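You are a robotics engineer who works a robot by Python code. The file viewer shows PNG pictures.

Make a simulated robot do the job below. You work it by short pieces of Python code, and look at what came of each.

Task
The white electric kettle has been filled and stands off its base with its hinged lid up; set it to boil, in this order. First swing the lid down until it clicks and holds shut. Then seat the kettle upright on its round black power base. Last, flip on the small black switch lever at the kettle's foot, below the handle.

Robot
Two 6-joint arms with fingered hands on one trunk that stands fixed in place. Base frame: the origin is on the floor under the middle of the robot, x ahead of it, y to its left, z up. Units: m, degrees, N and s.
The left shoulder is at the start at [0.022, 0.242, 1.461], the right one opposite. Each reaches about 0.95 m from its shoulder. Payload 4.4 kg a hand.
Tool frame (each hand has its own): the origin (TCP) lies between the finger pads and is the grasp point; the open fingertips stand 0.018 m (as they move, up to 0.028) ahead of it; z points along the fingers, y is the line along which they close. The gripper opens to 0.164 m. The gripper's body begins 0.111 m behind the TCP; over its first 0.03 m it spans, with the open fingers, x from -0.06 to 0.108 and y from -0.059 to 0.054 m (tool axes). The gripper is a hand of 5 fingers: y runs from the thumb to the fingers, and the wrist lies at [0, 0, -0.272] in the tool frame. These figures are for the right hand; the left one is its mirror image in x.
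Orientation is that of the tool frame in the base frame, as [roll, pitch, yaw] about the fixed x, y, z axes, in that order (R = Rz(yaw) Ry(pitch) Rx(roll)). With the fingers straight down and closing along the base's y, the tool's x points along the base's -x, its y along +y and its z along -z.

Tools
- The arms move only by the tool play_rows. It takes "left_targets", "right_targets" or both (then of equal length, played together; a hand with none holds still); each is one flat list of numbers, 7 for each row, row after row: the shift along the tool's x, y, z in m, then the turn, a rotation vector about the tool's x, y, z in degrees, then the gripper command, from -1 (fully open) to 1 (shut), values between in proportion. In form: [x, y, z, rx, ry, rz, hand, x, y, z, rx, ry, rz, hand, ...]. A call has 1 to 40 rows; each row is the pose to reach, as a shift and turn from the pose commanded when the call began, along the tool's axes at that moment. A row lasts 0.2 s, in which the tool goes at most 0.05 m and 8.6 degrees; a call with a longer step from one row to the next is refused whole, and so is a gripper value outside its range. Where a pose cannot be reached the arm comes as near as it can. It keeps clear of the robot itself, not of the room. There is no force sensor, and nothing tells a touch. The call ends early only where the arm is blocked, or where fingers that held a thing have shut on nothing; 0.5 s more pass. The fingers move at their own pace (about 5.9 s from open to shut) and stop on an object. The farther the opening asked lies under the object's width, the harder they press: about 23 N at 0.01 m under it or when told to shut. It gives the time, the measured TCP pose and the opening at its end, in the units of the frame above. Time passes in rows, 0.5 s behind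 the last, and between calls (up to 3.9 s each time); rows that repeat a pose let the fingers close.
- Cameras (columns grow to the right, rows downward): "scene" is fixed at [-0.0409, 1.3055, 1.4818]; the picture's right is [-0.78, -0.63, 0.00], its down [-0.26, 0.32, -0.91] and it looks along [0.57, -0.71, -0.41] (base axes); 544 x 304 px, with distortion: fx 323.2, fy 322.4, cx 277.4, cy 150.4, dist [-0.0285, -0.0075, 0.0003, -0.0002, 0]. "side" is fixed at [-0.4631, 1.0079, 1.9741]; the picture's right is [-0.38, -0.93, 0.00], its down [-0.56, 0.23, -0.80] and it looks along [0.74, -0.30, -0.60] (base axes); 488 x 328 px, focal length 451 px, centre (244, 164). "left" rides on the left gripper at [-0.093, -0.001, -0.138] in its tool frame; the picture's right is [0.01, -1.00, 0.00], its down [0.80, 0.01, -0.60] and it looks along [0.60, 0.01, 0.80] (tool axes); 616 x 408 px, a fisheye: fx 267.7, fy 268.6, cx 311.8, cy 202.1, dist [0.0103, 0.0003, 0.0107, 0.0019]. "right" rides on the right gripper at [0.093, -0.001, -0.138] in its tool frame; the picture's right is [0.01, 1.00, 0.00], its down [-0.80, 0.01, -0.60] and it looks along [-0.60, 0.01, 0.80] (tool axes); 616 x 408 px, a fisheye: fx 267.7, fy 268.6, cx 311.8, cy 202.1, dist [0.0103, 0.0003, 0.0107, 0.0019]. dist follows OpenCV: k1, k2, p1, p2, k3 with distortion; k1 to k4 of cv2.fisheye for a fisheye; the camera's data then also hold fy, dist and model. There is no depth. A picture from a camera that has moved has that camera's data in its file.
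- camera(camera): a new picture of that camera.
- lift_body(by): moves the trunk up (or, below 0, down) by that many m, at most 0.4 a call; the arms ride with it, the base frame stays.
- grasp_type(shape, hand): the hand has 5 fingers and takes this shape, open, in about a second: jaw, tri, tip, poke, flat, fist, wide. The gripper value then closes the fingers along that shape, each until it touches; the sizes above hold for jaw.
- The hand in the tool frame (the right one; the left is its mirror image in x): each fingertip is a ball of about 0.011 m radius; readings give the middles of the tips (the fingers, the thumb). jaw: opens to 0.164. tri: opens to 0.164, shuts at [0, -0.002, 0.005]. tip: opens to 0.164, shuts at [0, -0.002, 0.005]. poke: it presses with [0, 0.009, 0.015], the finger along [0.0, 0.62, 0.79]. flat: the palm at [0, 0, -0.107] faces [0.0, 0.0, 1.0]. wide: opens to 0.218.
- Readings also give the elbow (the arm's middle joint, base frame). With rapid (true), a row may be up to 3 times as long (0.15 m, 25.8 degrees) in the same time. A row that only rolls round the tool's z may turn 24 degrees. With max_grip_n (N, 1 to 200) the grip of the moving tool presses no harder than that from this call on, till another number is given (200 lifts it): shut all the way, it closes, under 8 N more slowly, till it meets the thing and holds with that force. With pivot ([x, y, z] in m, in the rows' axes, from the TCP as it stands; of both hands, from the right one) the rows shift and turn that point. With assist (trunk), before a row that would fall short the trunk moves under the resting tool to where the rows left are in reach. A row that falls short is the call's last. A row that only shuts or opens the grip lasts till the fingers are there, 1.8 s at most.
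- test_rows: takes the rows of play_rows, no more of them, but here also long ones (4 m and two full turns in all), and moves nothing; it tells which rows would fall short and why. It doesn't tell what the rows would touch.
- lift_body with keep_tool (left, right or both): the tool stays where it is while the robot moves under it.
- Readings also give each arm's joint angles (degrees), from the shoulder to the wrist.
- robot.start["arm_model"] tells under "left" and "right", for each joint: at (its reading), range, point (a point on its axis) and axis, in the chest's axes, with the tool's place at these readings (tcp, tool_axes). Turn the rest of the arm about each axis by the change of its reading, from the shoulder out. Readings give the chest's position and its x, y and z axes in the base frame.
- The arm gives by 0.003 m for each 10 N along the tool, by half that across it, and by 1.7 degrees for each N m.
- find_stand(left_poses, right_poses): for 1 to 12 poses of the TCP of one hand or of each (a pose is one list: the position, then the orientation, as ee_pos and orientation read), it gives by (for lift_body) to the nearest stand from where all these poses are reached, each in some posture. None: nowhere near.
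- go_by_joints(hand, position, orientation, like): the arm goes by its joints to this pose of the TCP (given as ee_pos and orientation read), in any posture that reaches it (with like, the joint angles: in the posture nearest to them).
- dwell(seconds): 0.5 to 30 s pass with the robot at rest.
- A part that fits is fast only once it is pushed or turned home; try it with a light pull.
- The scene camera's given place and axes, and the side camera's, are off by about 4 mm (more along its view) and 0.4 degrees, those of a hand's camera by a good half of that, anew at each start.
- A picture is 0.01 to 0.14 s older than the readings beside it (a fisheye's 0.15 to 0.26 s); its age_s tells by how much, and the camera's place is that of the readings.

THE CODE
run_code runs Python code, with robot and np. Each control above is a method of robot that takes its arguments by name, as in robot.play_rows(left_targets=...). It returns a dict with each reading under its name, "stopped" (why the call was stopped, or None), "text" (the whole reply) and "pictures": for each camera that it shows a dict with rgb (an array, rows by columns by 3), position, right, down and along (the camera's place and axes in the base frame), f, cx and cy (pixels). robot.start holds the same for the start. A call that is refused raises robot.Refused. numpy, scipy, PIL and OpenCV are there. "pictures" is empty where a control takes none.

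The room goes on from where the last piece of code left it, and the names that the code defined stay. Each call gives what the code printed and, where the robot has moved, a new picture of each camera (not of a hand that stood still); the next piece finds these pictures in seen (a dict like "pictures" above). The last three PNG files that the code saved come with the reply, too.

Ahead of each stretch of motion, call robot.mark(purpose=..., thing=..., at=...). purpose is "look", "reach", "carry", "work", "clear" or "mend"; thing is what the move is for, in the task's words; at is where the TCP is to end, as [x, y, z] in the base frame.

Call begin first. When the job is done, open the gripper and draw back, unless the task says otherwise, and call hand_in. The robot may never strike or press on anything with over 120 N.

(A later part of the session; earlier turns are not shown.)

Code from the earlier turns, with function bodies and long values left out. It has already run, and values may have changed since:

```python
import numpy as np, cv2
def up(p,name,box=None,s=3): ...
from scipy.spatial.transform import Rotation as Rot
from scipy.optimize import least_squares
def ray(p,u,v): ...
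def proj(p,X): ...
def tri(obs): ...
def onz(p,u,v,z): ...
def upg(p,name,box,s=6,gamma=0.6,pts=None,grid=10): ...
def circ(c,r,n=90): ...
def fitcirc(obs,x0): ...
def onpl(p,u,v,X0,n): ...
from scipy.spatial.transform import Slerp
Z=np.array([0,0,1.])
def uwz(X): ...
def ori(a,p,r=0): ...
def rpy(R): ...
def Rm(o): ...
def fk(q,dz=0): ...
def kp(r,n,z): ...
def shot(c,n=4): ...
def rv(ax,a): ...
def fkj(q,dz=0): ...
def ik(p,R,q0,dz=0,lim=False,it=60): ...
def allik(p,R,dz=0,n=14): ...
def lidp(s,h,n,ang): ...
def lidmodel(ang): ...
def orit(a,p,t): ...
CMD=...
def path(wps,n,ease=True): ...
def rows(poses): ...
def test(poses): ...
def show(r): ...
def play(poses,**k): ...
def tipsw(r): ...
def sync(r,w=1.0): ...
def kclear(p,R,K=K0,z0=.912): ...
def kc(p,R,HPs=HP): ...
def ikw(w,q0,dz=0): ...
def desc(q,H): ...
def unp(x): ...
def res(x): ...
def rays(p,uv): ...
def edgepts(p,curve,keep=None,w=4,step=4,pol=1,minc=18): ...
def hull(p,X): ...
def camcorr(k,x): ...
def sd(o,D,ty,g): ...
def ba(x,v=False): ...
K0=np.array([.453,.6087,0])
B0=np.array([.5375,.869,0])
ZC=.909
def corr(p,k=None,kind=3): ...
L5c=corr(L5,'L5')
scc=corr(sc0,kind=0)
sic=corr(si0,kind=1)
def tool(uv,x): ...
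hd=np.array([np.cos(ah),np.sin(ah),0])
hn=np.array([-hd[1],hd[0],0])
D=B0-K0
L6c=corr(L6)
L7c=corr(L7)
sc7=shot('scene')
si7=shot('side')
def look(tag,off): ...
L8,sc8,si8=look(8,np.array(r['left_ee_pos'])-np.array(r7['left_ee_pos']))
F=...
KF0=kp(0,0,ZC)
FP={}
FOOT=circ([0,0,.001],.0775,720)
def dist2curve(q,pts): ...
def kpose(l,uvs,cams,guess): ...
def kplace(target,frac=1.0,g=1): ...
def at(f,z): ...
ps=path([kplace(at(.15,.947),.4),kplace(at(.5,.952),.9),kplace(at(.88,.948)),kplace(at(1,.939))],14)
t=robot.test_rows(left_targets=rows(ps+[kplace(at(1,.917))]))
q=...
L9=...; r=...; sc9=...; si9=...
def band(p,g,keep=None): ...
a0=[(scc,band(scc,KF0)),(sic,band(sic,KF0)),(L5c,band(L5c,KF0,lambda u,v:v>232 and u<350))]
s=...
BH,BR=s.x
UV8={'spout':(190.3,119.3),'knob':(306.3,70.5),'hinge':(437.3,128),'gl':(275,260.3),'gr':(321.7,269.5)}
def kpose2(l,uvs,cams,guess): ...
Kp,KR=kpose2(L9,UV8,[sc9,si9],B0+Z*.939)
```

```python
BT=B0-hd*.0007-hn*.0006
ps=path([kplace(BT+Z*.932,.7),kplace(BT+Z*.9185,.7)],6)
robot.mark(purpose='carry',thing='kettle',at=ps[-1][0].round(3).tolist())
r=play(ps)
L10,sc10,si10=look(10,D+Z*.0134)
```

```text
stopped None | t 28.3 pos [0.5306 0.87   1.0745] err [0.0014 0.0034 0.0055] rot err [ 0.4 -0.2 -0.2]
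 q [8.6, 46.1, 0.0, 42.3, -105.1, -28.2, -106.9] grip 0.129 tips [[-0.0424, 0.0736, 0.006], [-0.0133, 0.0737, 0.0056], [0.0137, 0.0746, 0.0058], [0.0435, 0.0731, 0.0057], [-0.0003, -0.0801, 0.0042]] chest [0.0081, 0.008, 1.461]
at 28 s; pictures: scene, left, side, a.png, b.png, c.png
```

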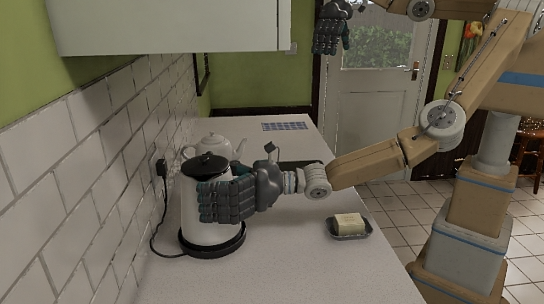

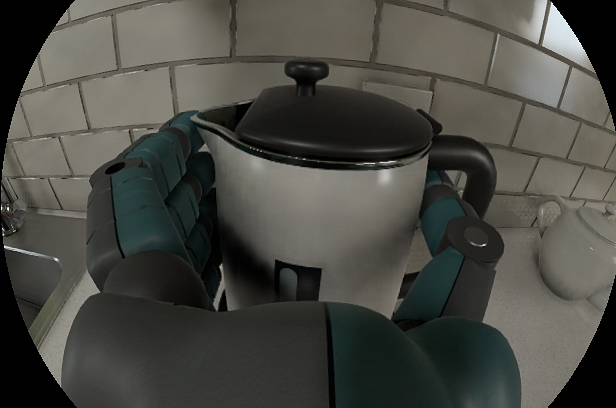

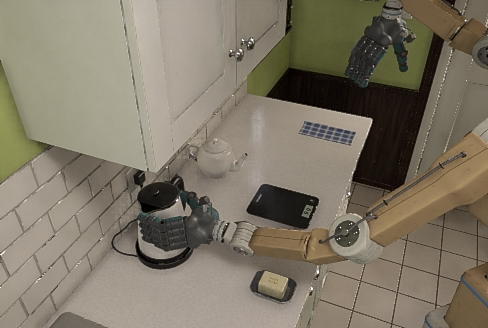

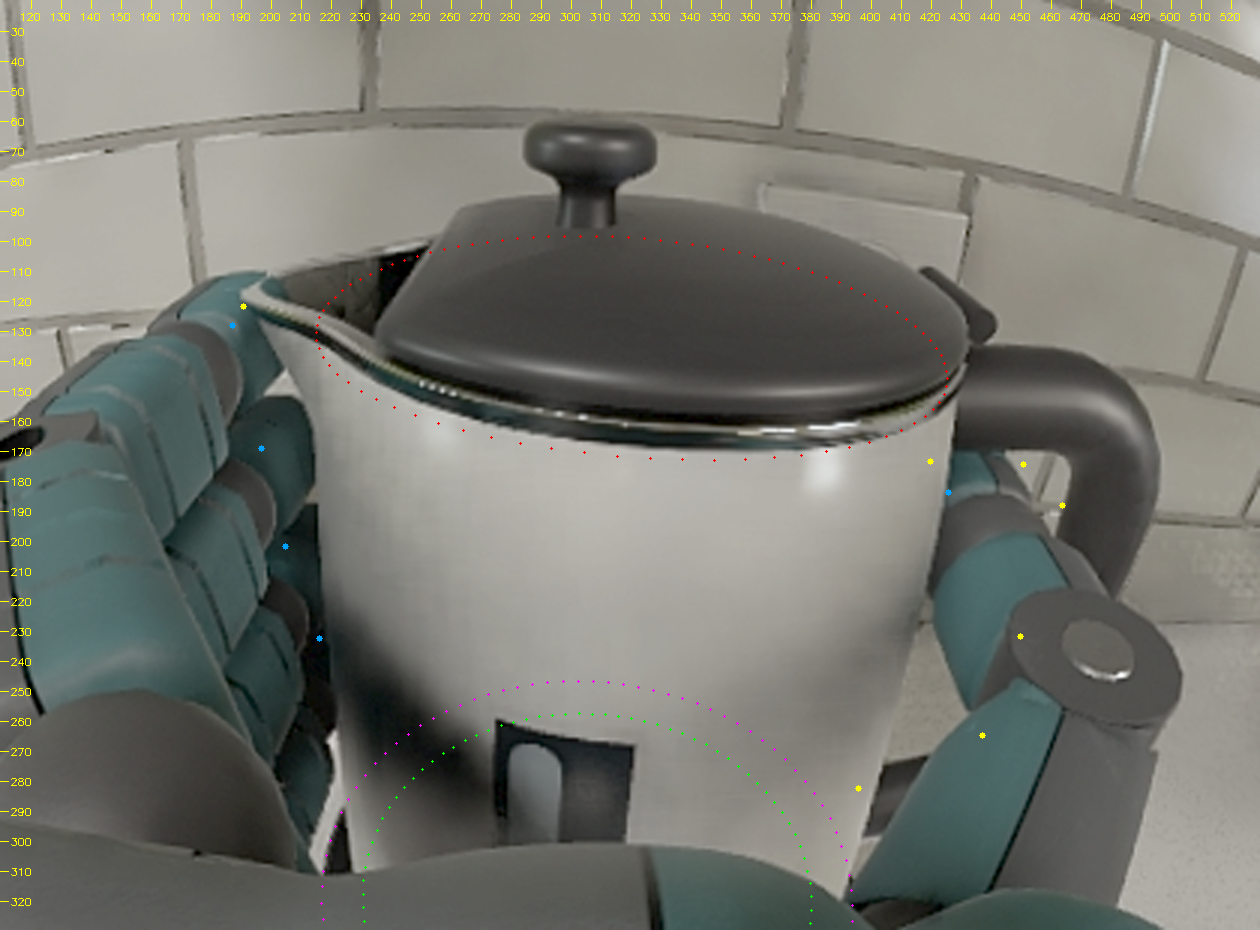

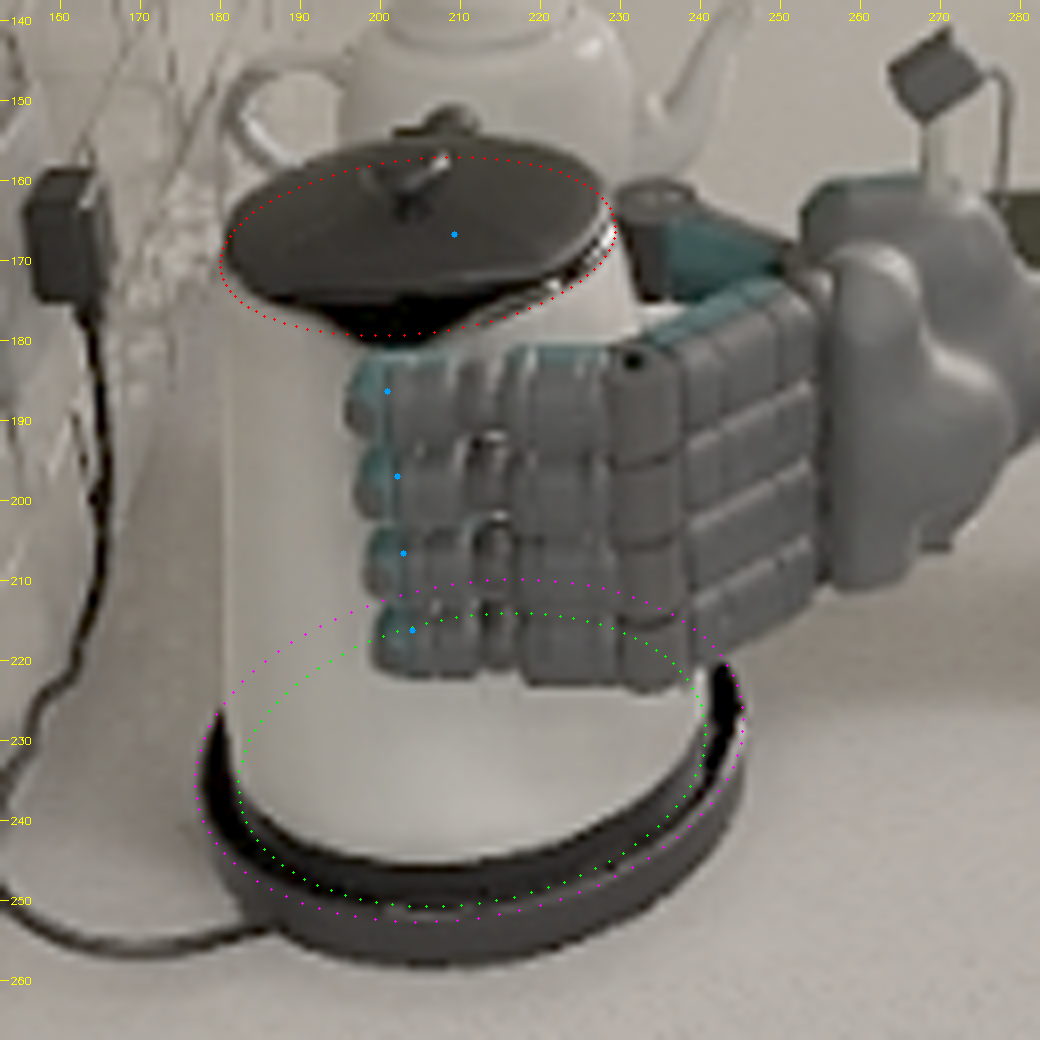

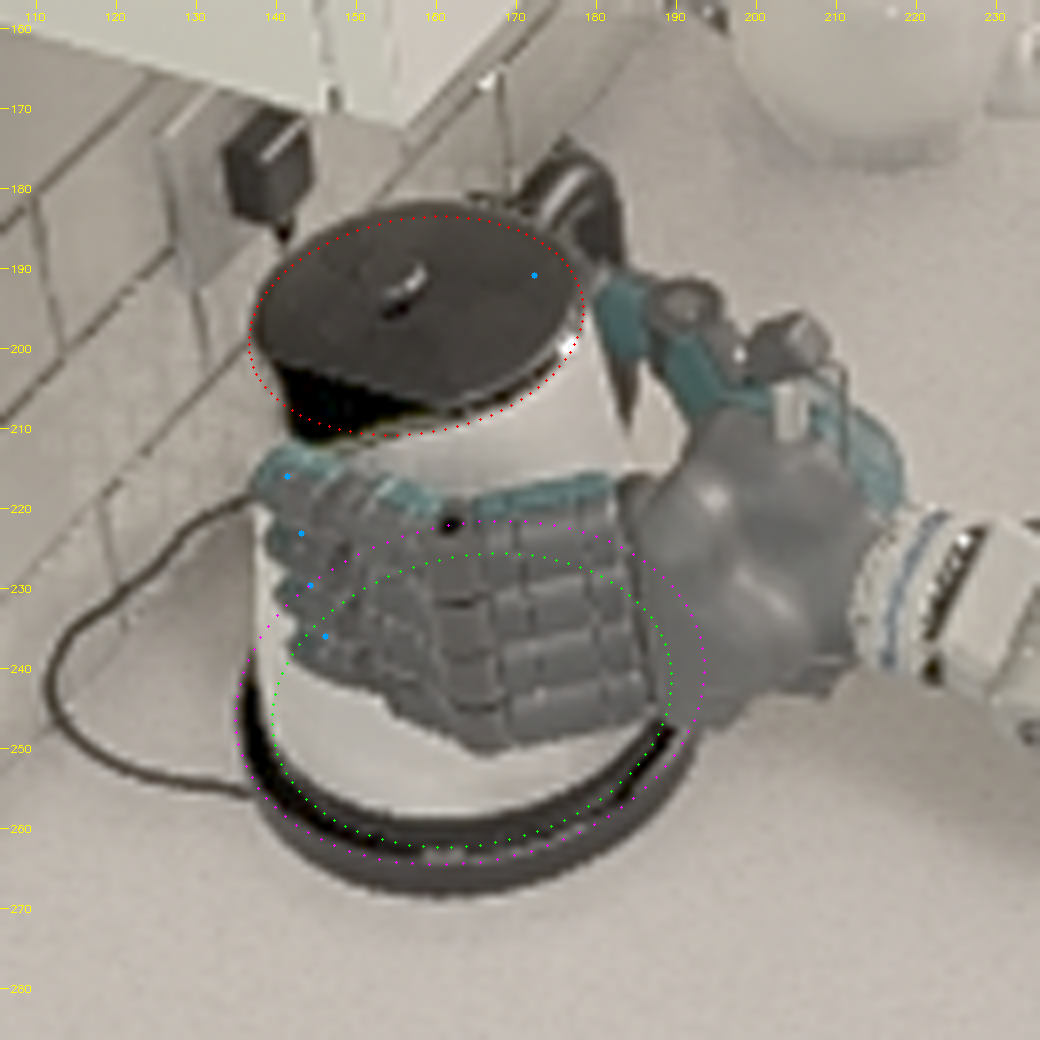

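```python
UV10={'spout':(190.3,118.3),'knob':(306.3,70.7),'hinge':(437,127.3),'gl':(275,259),'gr':(321.3,268)}
Kp,KR=kpose2(L10,UV10,[sc10,si10],B0+Z*.924)
def bp(r_,n,z): return B0+hd*r_+hn*n+Z*z
def rel(X): X=np.array(X);return np.round([(X-B0)@hd,(X-B0)@hn,X[2]],4)
print('cmd',rel(CMD['p']),'meas',rel(r['left_ee_pos']),[rel(t) for t in tipsw(r)])
LF=np.array([.043,.093,.007])
q=np.array(r['left_joint angles'])
for name,p,R in [('back',bp(-.008,-.13,1.07),ori(44,0))]+[(f'sw a{a} p{p} z{z}',bp(.057,-.098,z)-ori(a,p)@LF,ori(a,p)) for a,p in [(44,8),(44,12),(52,8),(52,12),(60,10)] for z in (.985,.945)]:
    q,e=ik(p,R,q);pts=fkj(q)[2];print(name,q.round(0),round(e,3),'elbow',uwz(pts[3]),'wrist',uwz(pts[5]))
```

```text
foot centre [0.5369 0.8692 0.9255] off base r,n [-0.0005 -0.0003] rot about hd,hn,z [0.1 0.6 0.7] camoff [ 0.0013 -0.0013 -0.0009] n [24, 21] res 2.0 0.4
cmd [-0.0041 -0.0076  1.069 ] meas [-0.0055 -0.0042  1.0745] [array([-8.2000e-02,  9.0000e-04,  1.1115e+00]), array([-0.08  ,  0.0013,  1.0825]), array([-0.0789,  0.0023,  1.0555]), array([-0.0752,  0.003 ,  1.0259]), array([ 7.4300e-02, -4.0000e-04,  1.0808e+00])]
back [ -15.   46.    0.   78.  -74.  -37. -139.] 0.0 elbow [-0.377  0.328  1.215] wrist [-0.249  0.593  1.07 ]
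sw a44 p8 z0.985 [   3.   33.    0.   72.  -60.  -34. -170.] 0.0 elbow [-0.259  0.36   1.162] wrist [-0.09   0.624  1.066]
sw a44 p8 z0.945 [   5.   30.    0.   62.  -73.  -32. -158.] 0.0 elbow [-0.237  0.361  1.155] wrist [-0.09   0.624  1.026]
sw a44 p12 z0.985 [   3.   35.    0.   74.  -48.  -35. -179.] 0.0 elbow [-0.265  0.366  1.168] wrist [-0.09   0.63   1.085]
sw a44 p12 z0.945 [   5.   32.    0.   66.  -60.  -31. -169.] 0.0 elbow [-0.244  0.365  1.16 ] wrist [-0.09   0.63   1.045]
sw a52 p8 z0.985 [   8.   31.    0.   67.  -60.  -42. -171.] 0.0 elbow [-0.223  0.374  1.16 ] wrist [-0.053  0.639  1.066]
sw a52 p8 z0.945 [  11.   28.    0.   57.  -71.  -39. -160.] 0.0 elbow [-0.2    0.377  1.157] wrist [-0.053  0.639  1.026]
sw a52 p12 z0.985 [   8.   32.    0.   69.  -50.  -43. -179.] 0.0 elbow [-0.229  0.38   1.165] wrist [-0.054  0.645  1.085]
sw a52 p12 z0.945 [  11.   30.    0.   60.  -60.  -39. -169.] 0.0 elbow [-0.208  0.38   1.16 ] wrist [-0.054  0.645  1.045]
sw a60 p10 z0.985 [  15.   29.    0.   61.  -57.  -49. -173.] 0.0 elbow [-0.187  0.395  1.167] wrist [-0.02   0.662  1.076]
sw a60 p10 z0.945 [  18.   27.    0.   50.  -66.  -46. -163.] 0.0 elbow [-0.164  0.399  1.167] wrist [-0.02   0.662  1.036]
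at 28 s; pictures: none, as the robot has not moved
```

```python
p0_,R0_=CMD['p'].copy(),CMD['R'].copy();Rb=ori(44.3,0,-1)
sl=Slerp([0,1],Rot.from_matrix([R0_,Rb]));pe=bp(-.0045,-.011,1.066)
ps=[(p0_+(pe-p0_)*s,sl(s).as_matrix(),-1) for s in (0,.5,1)]
save=dict(CMD);CMD.update(p=pe,R=Rb,g=-1)
ps+=path([(bp(-.0045,-.05,1.065),Rb,-1),(bp(0,-.095,1.062),ori(44.3,1,-2),-1),(bp(.025,-.125,1.058),ori(44.3,2,-3),-1)],8)
CMD.update(save)
t=robot.test_rows(left_targets=rows(ps));print(t['text'])
if t['text'].startswith('every'):
    robot.mark(purpose='clear',thing='kettle',at=ps[-1][0].round(3).tolist())
    r=play(ps)
    L11,sc11,si11=look(11,D+Z*.0145)
```

```text
every row is in reach
left fingertips at the last pose, as now bent (base frame): [[0.418, 0.824, 1.097], [0.418, 0.822, 1.068], [0.418, 0.82, 1.04], [0.419, 0.818, 1.011], [0.524, 0.71, 1.062]]
stopped None | t 32.5 pos [0.4667 0.7638 1.0585] err [ 0.0012 -0.      0.0005] rot err [-0.   0.1  0. ]
 q [-12.3, 43.2, 0.0, 78.5, -70.2, -36.5, -144.6] grip 0.1634 tips [[-0.0437, 0.0927, 0.0058], [-0.0137, 0.0932, 0.0064], [0.0144, 0.0928, 0.0065], [0.0428, 0.0936, 0.0056], [0.0006, -0.0964, 0.0023]] chest [0.0076, 0.0071, 1.46]
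at 33 s; pictures: scene, left, side, a.png, b.png, c.png
```

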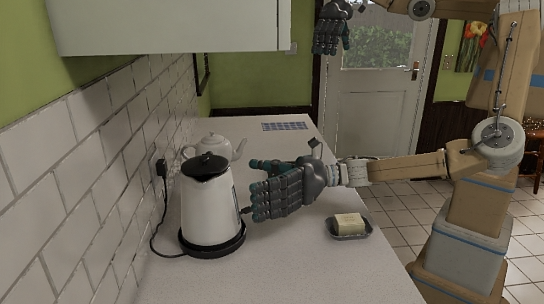

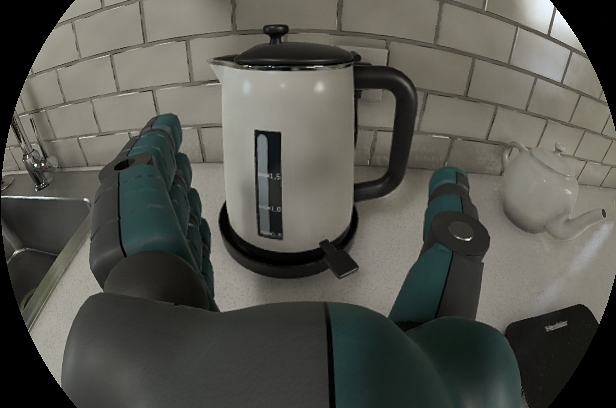

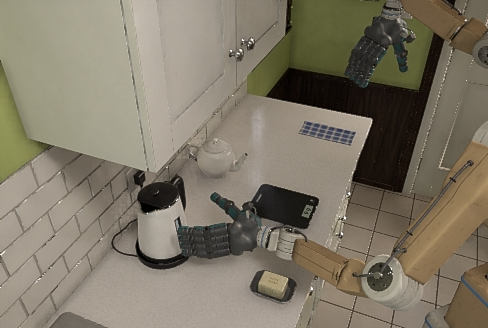

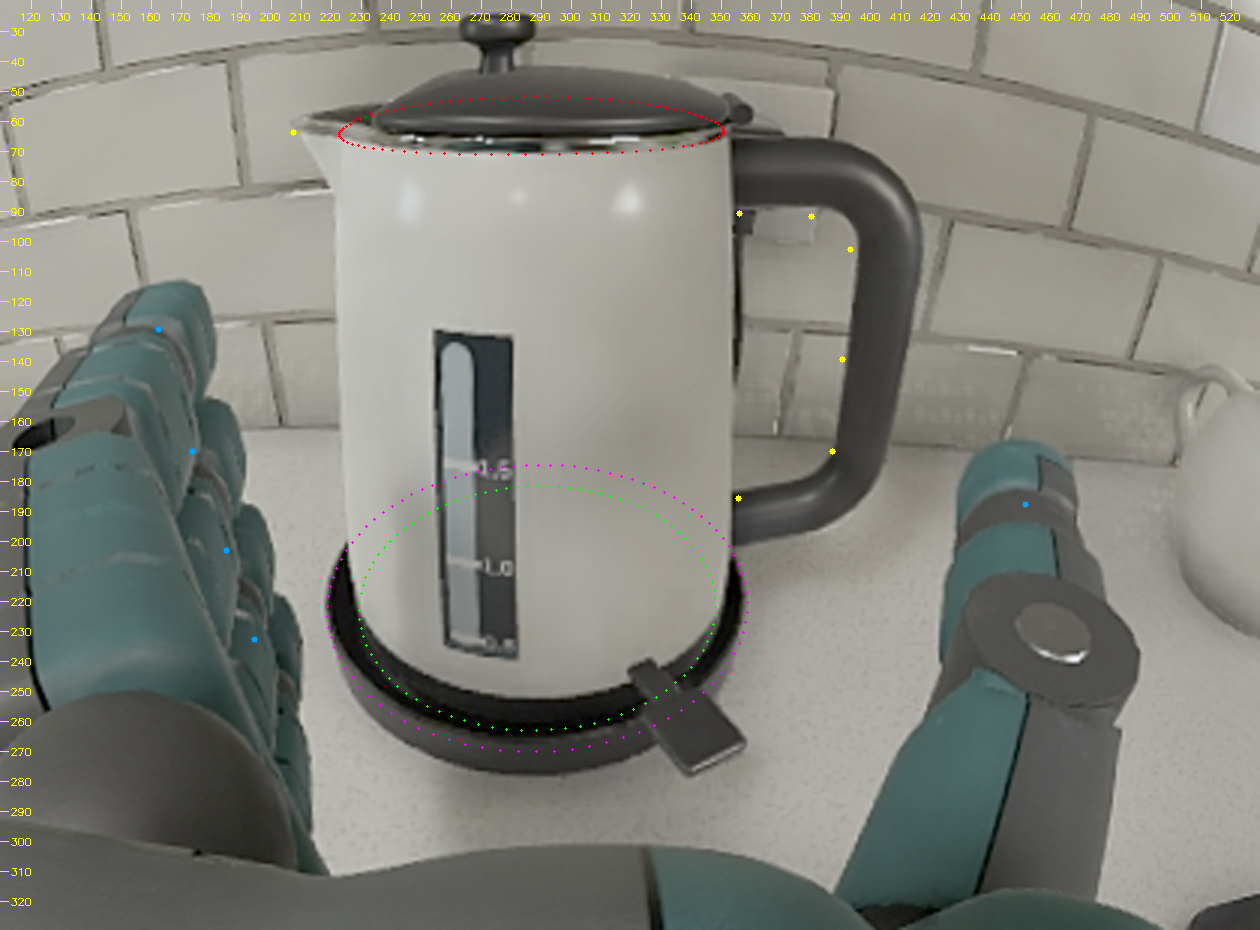

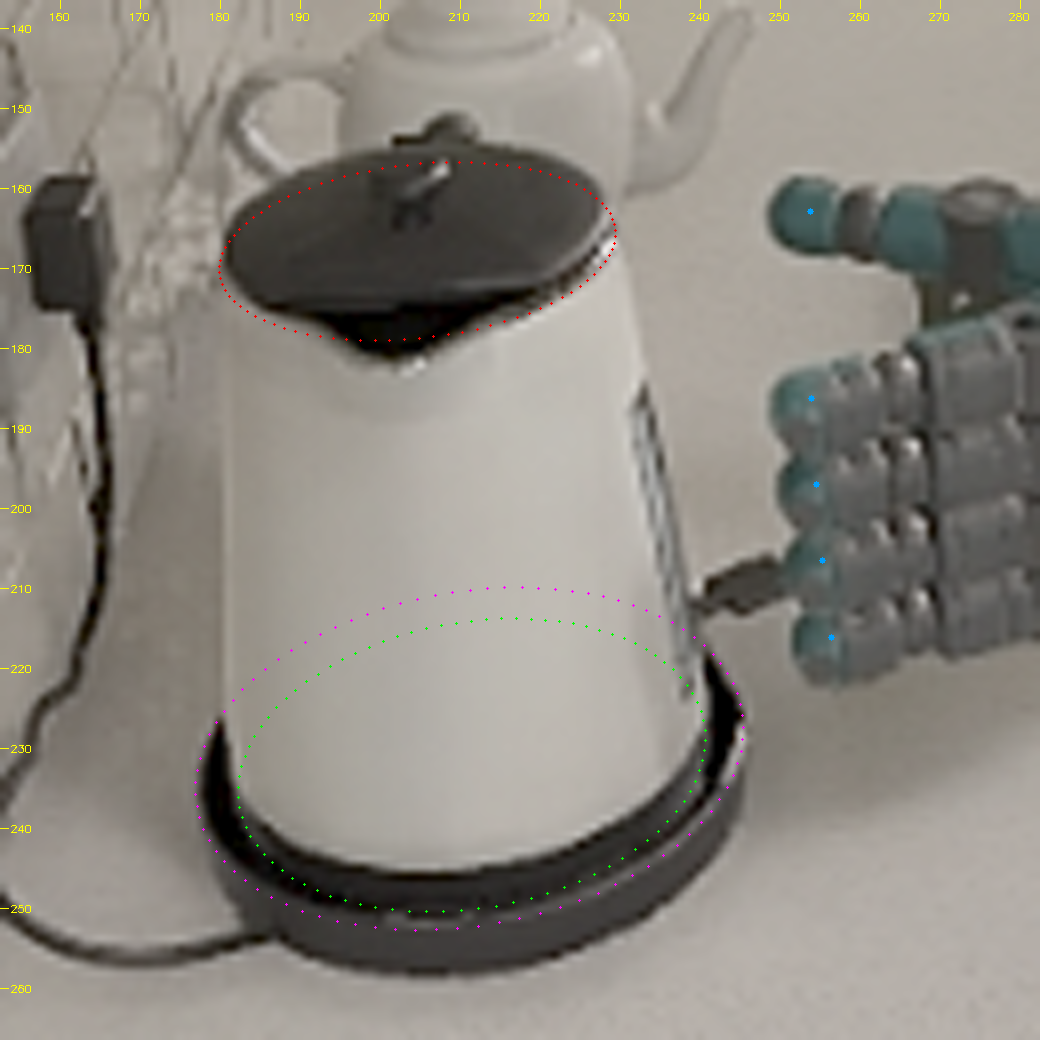

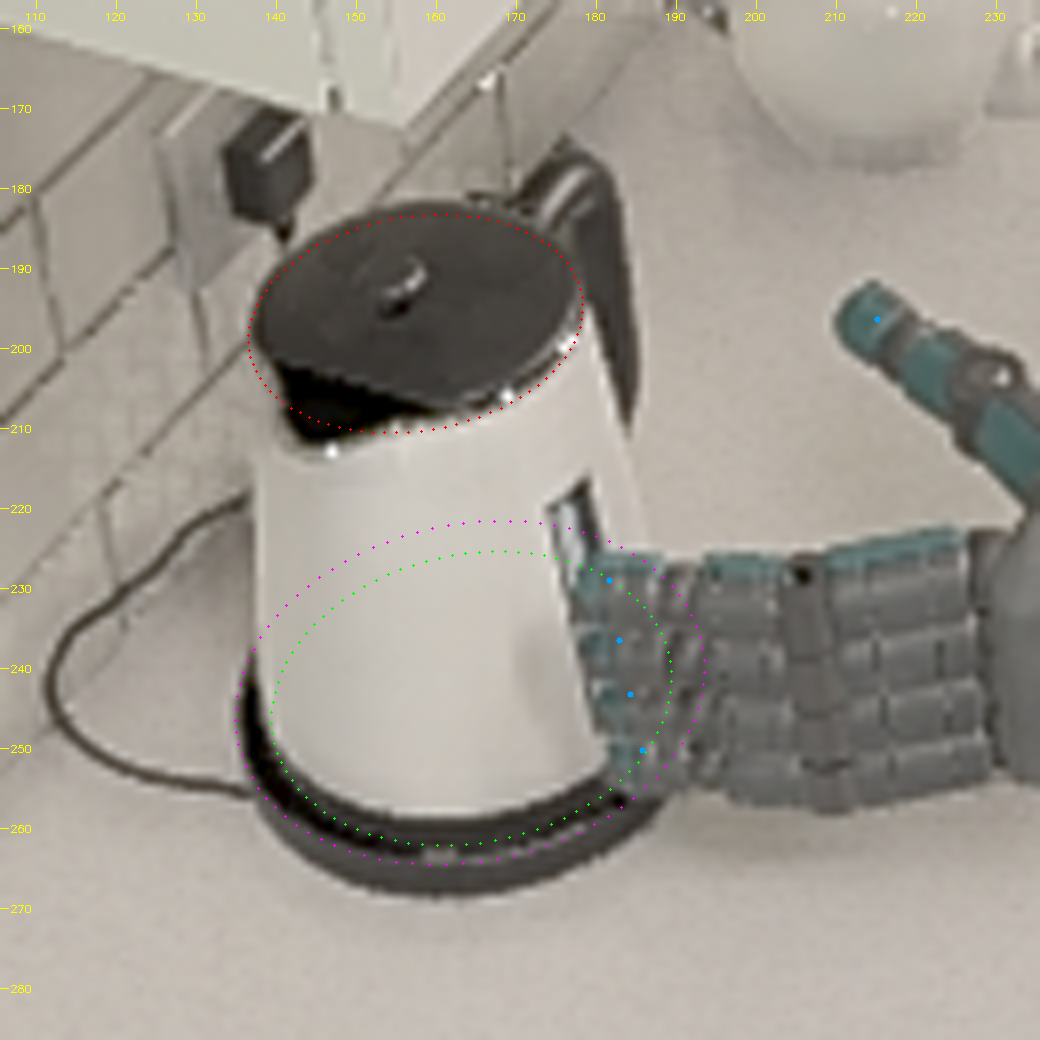

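```python
for uv in [(344.3,263),(340,276.5),(358.3,267),(346,249.5),(329,258),(324,240.5)]:
    X=onz(L11,*uv,.9475);print(uv,rel(X),round(np.linalg.norm((X-B0)[:2]),4))
PAD=np.array([.4242,.501,.9318])+D+Z*.015;print(rel(PAD))
print(fitcirc([(L11,edgepts(L11,hull(L11,circ(B0+Z*.909,.0906,180)),lambda u,v:v>250 and u<328,w=5))],[.5375,.869,.909,.0906])[0])
upg(L11,'a.png',(205,190,375,295),7,gamma=.5,pts=[[PAD],circ(B0+Z*.929,.0906),circ(B0+Z*.909,.0906)])
upg(sc11,'b.png',(220,190,275,240),14,gamma=.5,pts=[[PAD]])
```

```text
(344.3, 263) [ 0.0623 -0.0936  0.9475] 0.1125
(340, 276.5) [ 0.0569 -0.1102  0.9475] 0.124
(358.3, 267) [ 0.076  -0.0986  0.9475] 0.1245
(346, 249.5) [ 0.0656 -0.0757  0.9475] 0.1002
(329, 258) [ 0.0472 -0.0875  0.9475] 0.0994
(324, 240.5) [ 0.0429 -0.0635  0.9475] 0.0766
[ 0.057  -0.0958  0.9468]
[0.4625 0.7818 1.021  0.0503]
at 33 s; pictures: a.png, b.png
```

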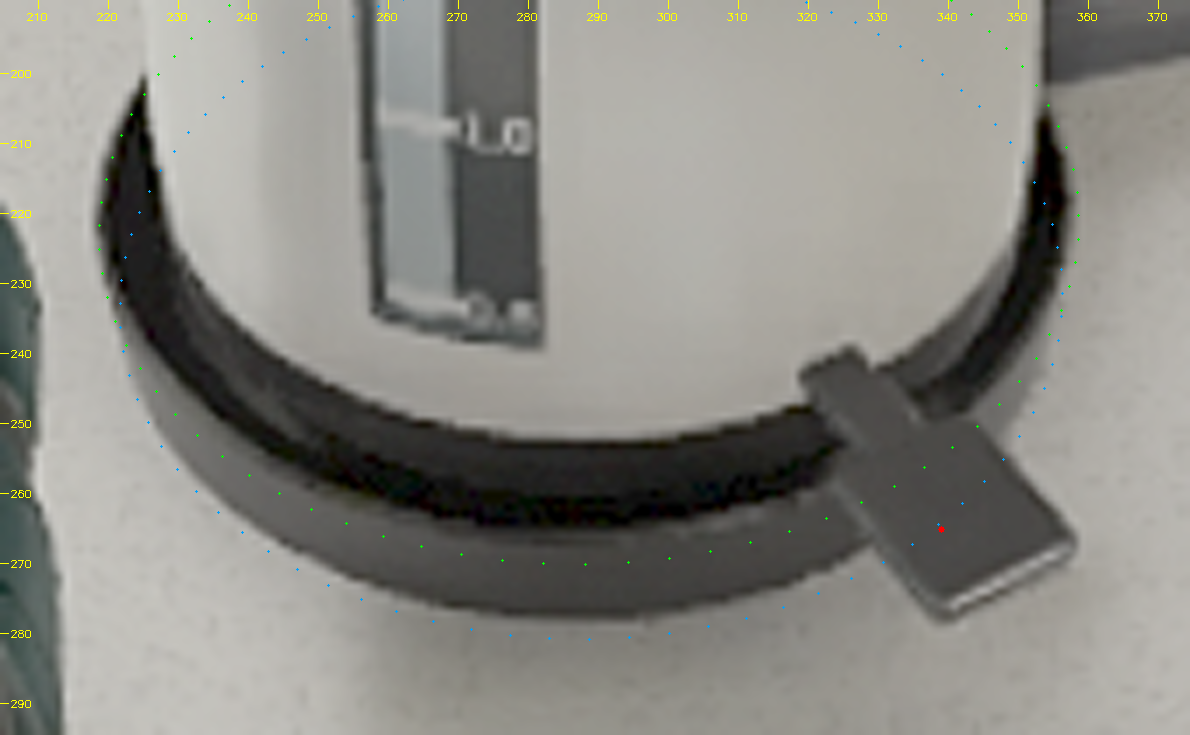

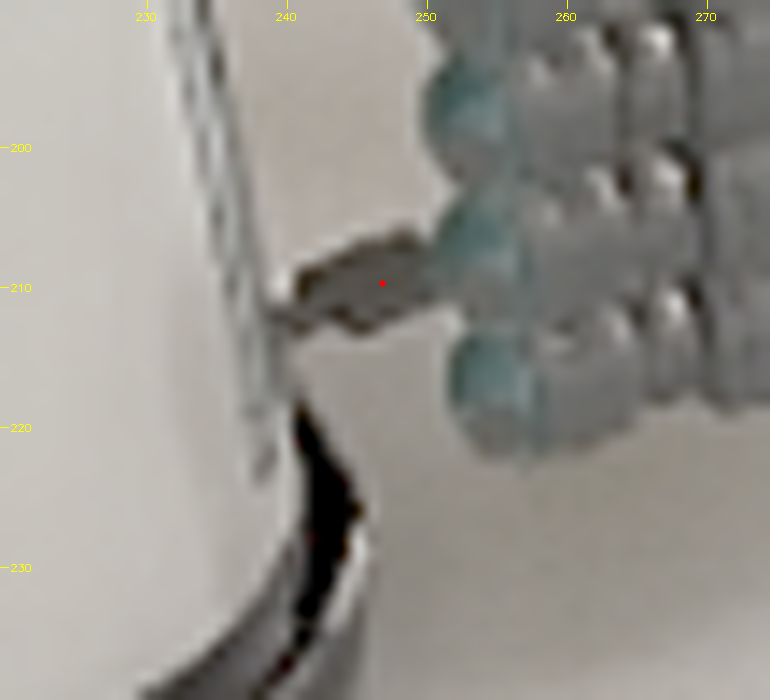

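```python
RS=ori(46,9,-5)
def lf(r_,n,z,R=None):
    R=RS if R is None else R
    return (bp(r_,n,z)-R@LF,R,-1)
print(rel(CMD['p']+CMD['R']@LF))
ps=path([lf(-.005,-.118,1.0,ori(45,5,-4)),lf(.05,-.101,.985,ori(46,8,-5)),lf(.0622,-.0955,.971)],8)
ps+=[lf(.0622,-.0955,z) for z in (.965,.960,.956,.953)]
q=np.array(r['left_joint angles'])
for p,R,g in ps:
    q,e=ik(p,R,q);print(q.round(0),round(e,3),kclear(p,R,B0,.927))
t=robot.test_rows(left_targets=rows(ps));print(t['text'])
def swlook():
    l=corr(shot('left'));a=corr(shot('scene'),kind=0);b=corr(shot('side'),kind=1);M=[[bp(.0622,-.095,.947)],tipsw(r)]
    upg(l,'a.png',(60,10,380,330),3,gamma=.55,pts=M);upg(a,'b.png',(205,165,295,245),11,gamma=.55,pts=M);upg(b,'c.png',(160,185,250,265),11,gamma=.55,pts=M)
    return l,a,b
if t['text'].startswith('every'):
    robot.mark(purpose='reach',thing='switch lever',at=ps[-1][0].round(3).tolist())
    r=play(ps);print(rel(tipsw(r)[3]))
    L12,sc12,si12=swlook()
```

```text
[-0.0656 -0.1197  1.01  ]
[ -11.   43.    0.   78.  -68.  -36. -147.] 0.0 (np.float64(0.051), np.float64(0.997))
[ -10.   41.    0.   79.  -66.  -36. -151.] 0.0 (np.float64(0.045), np.float64(0.994))
[  -8.   40.    0.   79.  -63.  -36. -156.] 0.0 (np.float64(0.039), np.float64(0.991))
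[  -5.   38.    0.   78.  -60.  -37. -160.] 0.0 (np.float64(0.033), np.float64(0.986))
[  -2.   36.    0.   77.  -58.  -37. -164.] 0.0 (np.float64(0.027), np.float64(0.981))
[   1.   34.    0.   74.  -57.  -37. -166.] 0.0 (np.float64(0.024), np.float64(0.975))
[   4.   33.    0.   72.  -58.  -36. -166.] 0.0 (np.float64(0.022), np.float64(0.967))
[   5.   32.    0.   69.  -59.  -36. -166.] 0.0 (np.float64(0.021), np.float64(0.959))
[   5.   32.    0.   68.  -61.  -35. -164.] 0.0 (np.float64(0.021), np.float64(0.953))
[   5.   32.    0.   67.  -62.  -35. -163.] 0.0 (np.float64(0.02), np.float64(0.948))
[   6.   31.    0.   66.  -63.  -35. -162.] 0.0 (np.float64(0.02), np.float64(0.944))
[   6.   31.    0.   65.  -64.  -34. -161.] 0.0 (np.float64(0.02), np.float64(0.941))
every row is in reach
left fingertips at the last pose, as now bent (base frame): [[0.516, 0.772, 1.038], [0.514, 0.767, 1.009], [0.513, 0.762, 0.982], [0.512, 0.757, 0.953], [0.649, 0.633, 1.012]]
stopped None | t 35.2 pos [0.5781 0.6968 1.0055] err [0.0008 0.     0.0011] rot err [ 0.1 -0.1  0.1]
 q [5.4, 31.3, 0.0, 66.2, -64.4, -34.9, -160.6] grip 0.1634 tips [[-0.0437, 0.0927, 0.0058], [-0.0137, 0.0932, 0.0064], [0.0144, 0.0928, 0.0065], [0.0428, 0.0936, 0.0056], [0.0006, -0.0964, 0.0023]] chest [0.0106, 0.0064, 1.4595]
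[ 0.0622 -0.0964  0.9544]
at 35 s; pictures: scene, left, side, a.png, b.png, c.png
```

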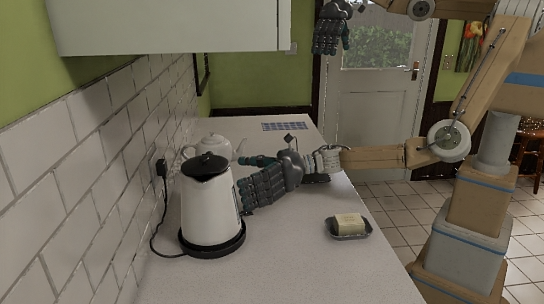

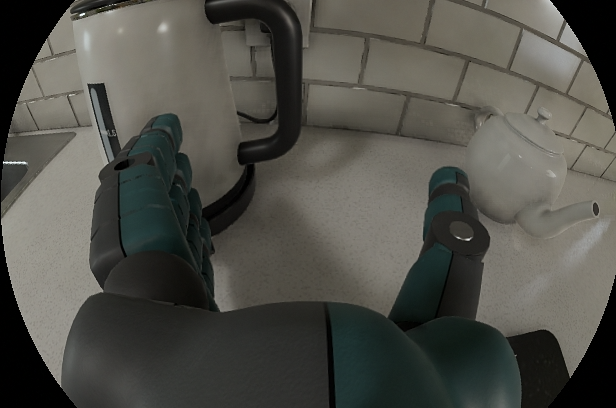

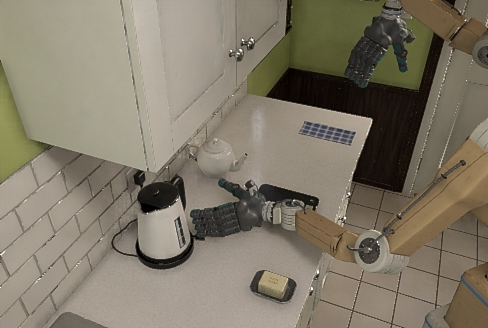

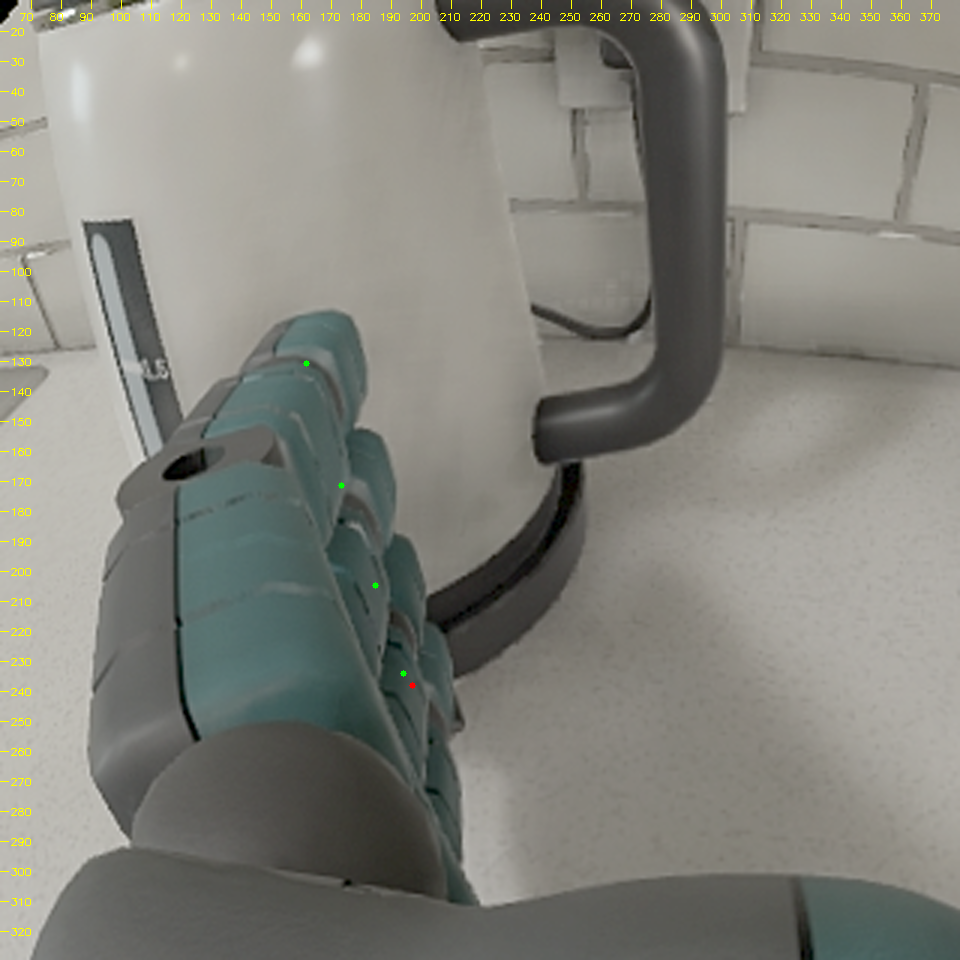

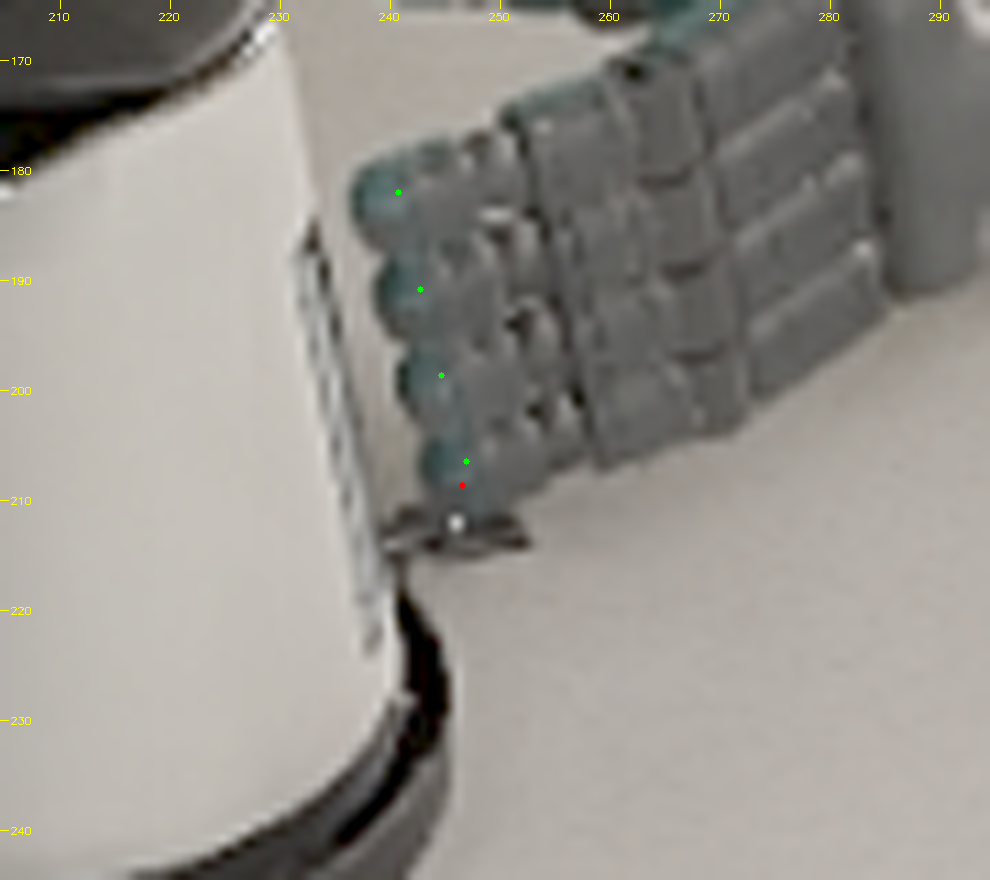

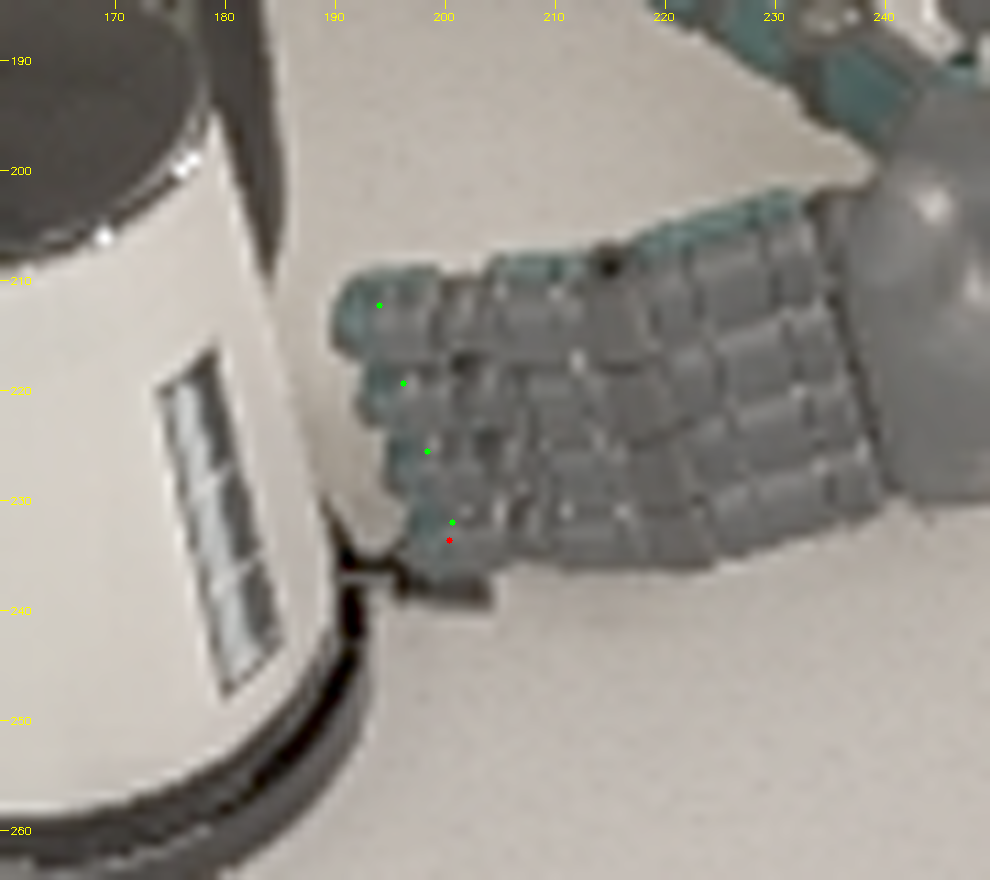

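```python
ps=[lf(.0620,-.0952,.9505),lf(.0617,-.0947,.948)]
robot.mark(purpose='work',thing='switch lever',at=ps[-1][0].round(3).tolist())
r=play(ps);print(rel(tipsw(r)[3]))
L13,sc13,si13=swlook()
```

```text
stopped None | t 36.1 pos [0.5788 0.6966 1.0026] err [ 0.0013 -0.0011  0.0032] rot err [0.8 0.6 0.1]
 q [6.1, 30.8, 0.0, 64.6, -66.0, -34.8, -160.1] grip 0.1634 tips [[-0.0437, 0.0927, 0.0058], [-0.0137, 0.0932, 0.0064], [0.0144, 0.0928, 0.0065], [0.0428, 0.0936, 0.0056], [0.0006, -0.0964, 0.0023]] chest [0.0082, 0.0045, 1.4602]
[ 0.062  -0.096   0.9531]
at 36 s; pictures: scene, left, side, a.png, b.png, c.png
```

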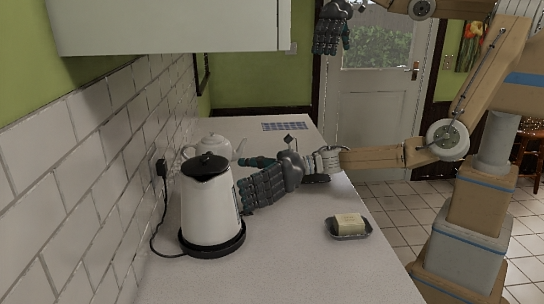

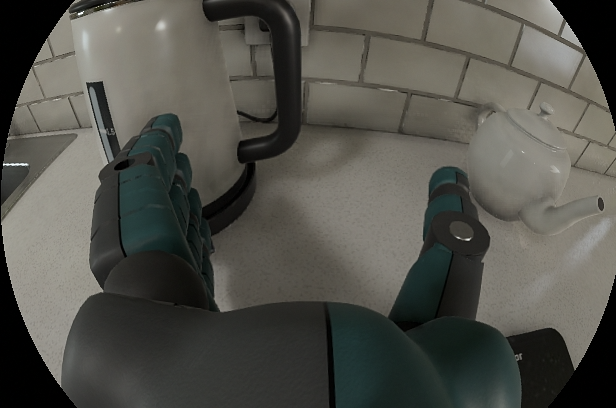

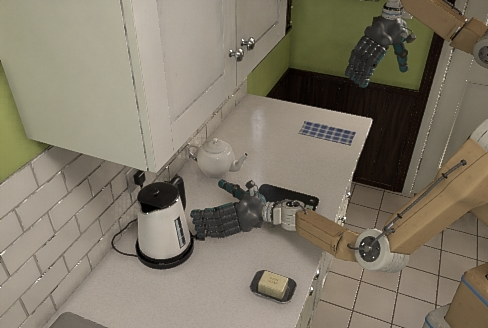

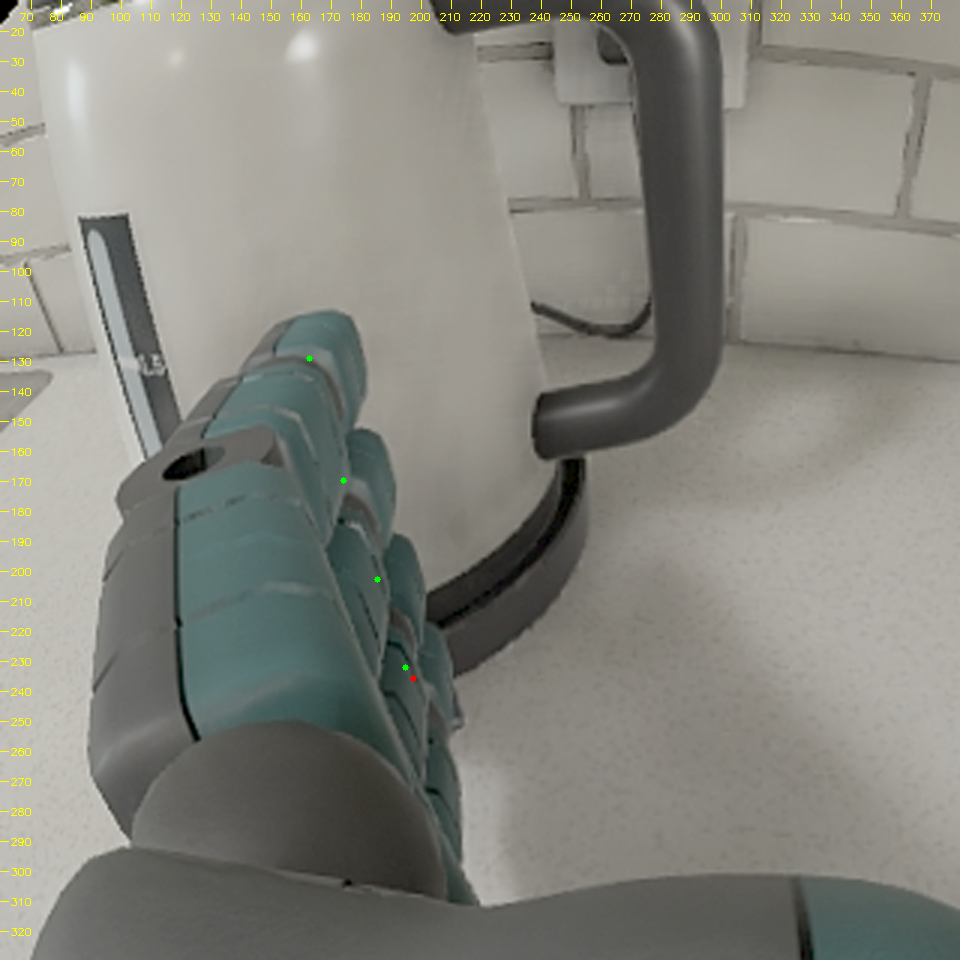

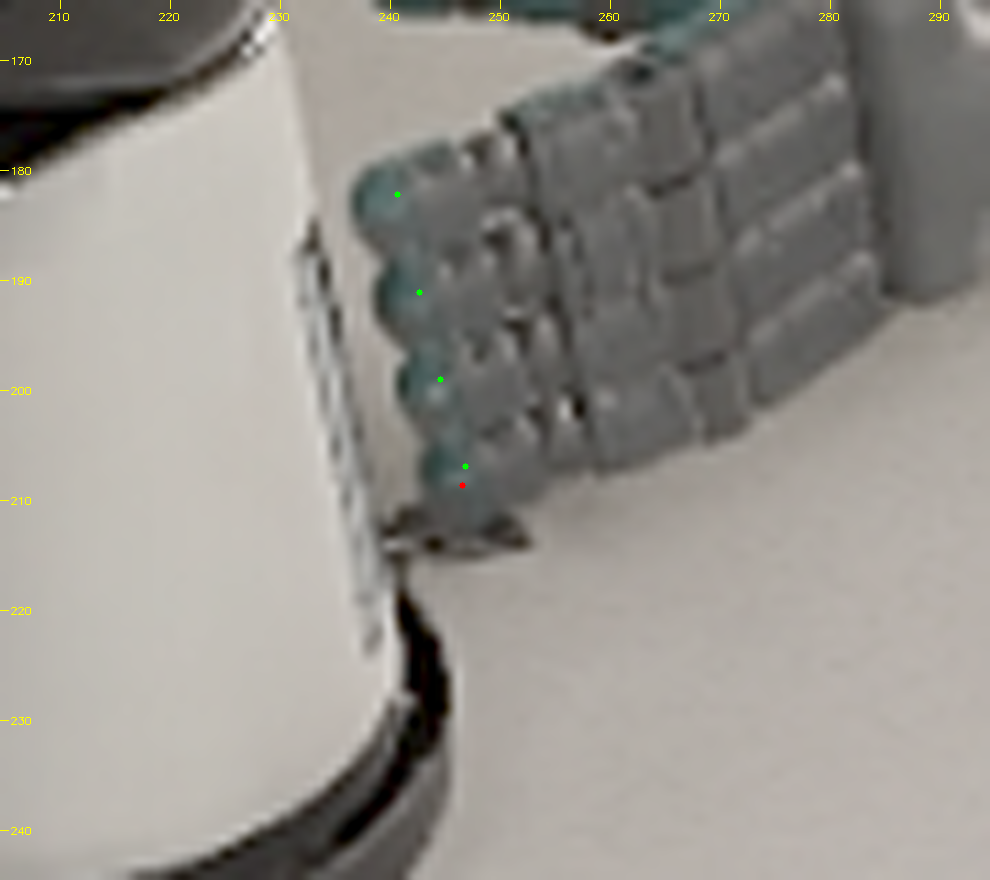

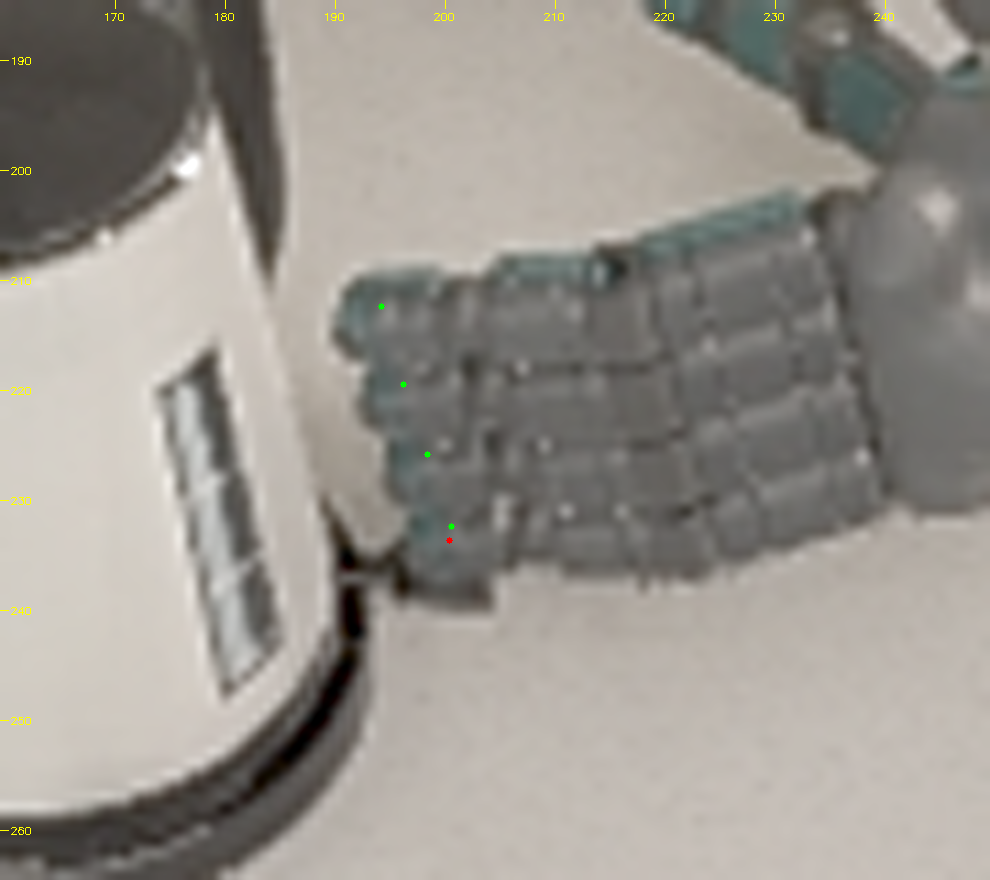

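```python
ps=path([lf(.061,-.099,.972,ori(46,8,-5)),lf(.04,-.135,1.0,ori(45,4,-5)),(bp(.08,-.225,1.075),ori(44,0,-5),-1)],9)
t=robot.test_rows(left_targets=rows(ps));print(t['text'])
if t['text'].startswith('every'):
    robot.mark(purpose='clear',thing='switch lever',at=ps[-1][0].round(3).tolist())
    r=play(ps)
    L14=corr(shot('left'));sc14=corr(shot('scene'),kind=0);si14=corr(shot('side'),kind=1)
    M=[[bp(.0569,-.1102,.9475),bp(.076,-.0986,.9475),bp(.0656,-.0757,.9475),bp(.0472,-.0875,.9475)]]
    upg(L14,'a.png',(180,15,380,250),5,gamma=.6,pts=M);upg(sc14,'b.png',(165,140,275,265),8,gamma=.6,pts=M);upg(si14,'c.png',(125,170,225,275),9,gamma=.6,pts=M)
```

```text
every row is in reach
left fingertips at the last pose, as now bent (base frame): [[0.37, 0.728, 1.11], [0.371, 0.726, 1.081], [0.373, 0.725, 1.053], [0.375, 0.723, 1.024], [0.501, 0.588, 1.083]]
stopped None | t 39.0 pos [0.4315 0.6535 1.0757] err [-0.0008 -0.0011  0.0007] rot err [-0.2  0.1  0.3]
 q [-20.9, 33.6, 0.0, 98.5, -70.5, -44.4, -156.1] grip 0.1634 tips [[-0.0437, 0.0927, 0.0058], [-0.0137, 0.0932, 0.0064], [0.0144, 0.0928, 0.0065], [0.0428, 0.0936, 0.0056], [0.0006, -0.0964, 0.0023]] chest [0.008, 0.0055, 1.4605]
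at 39 s; pictures: scene, left, side, a.png, b.png, c.png
```

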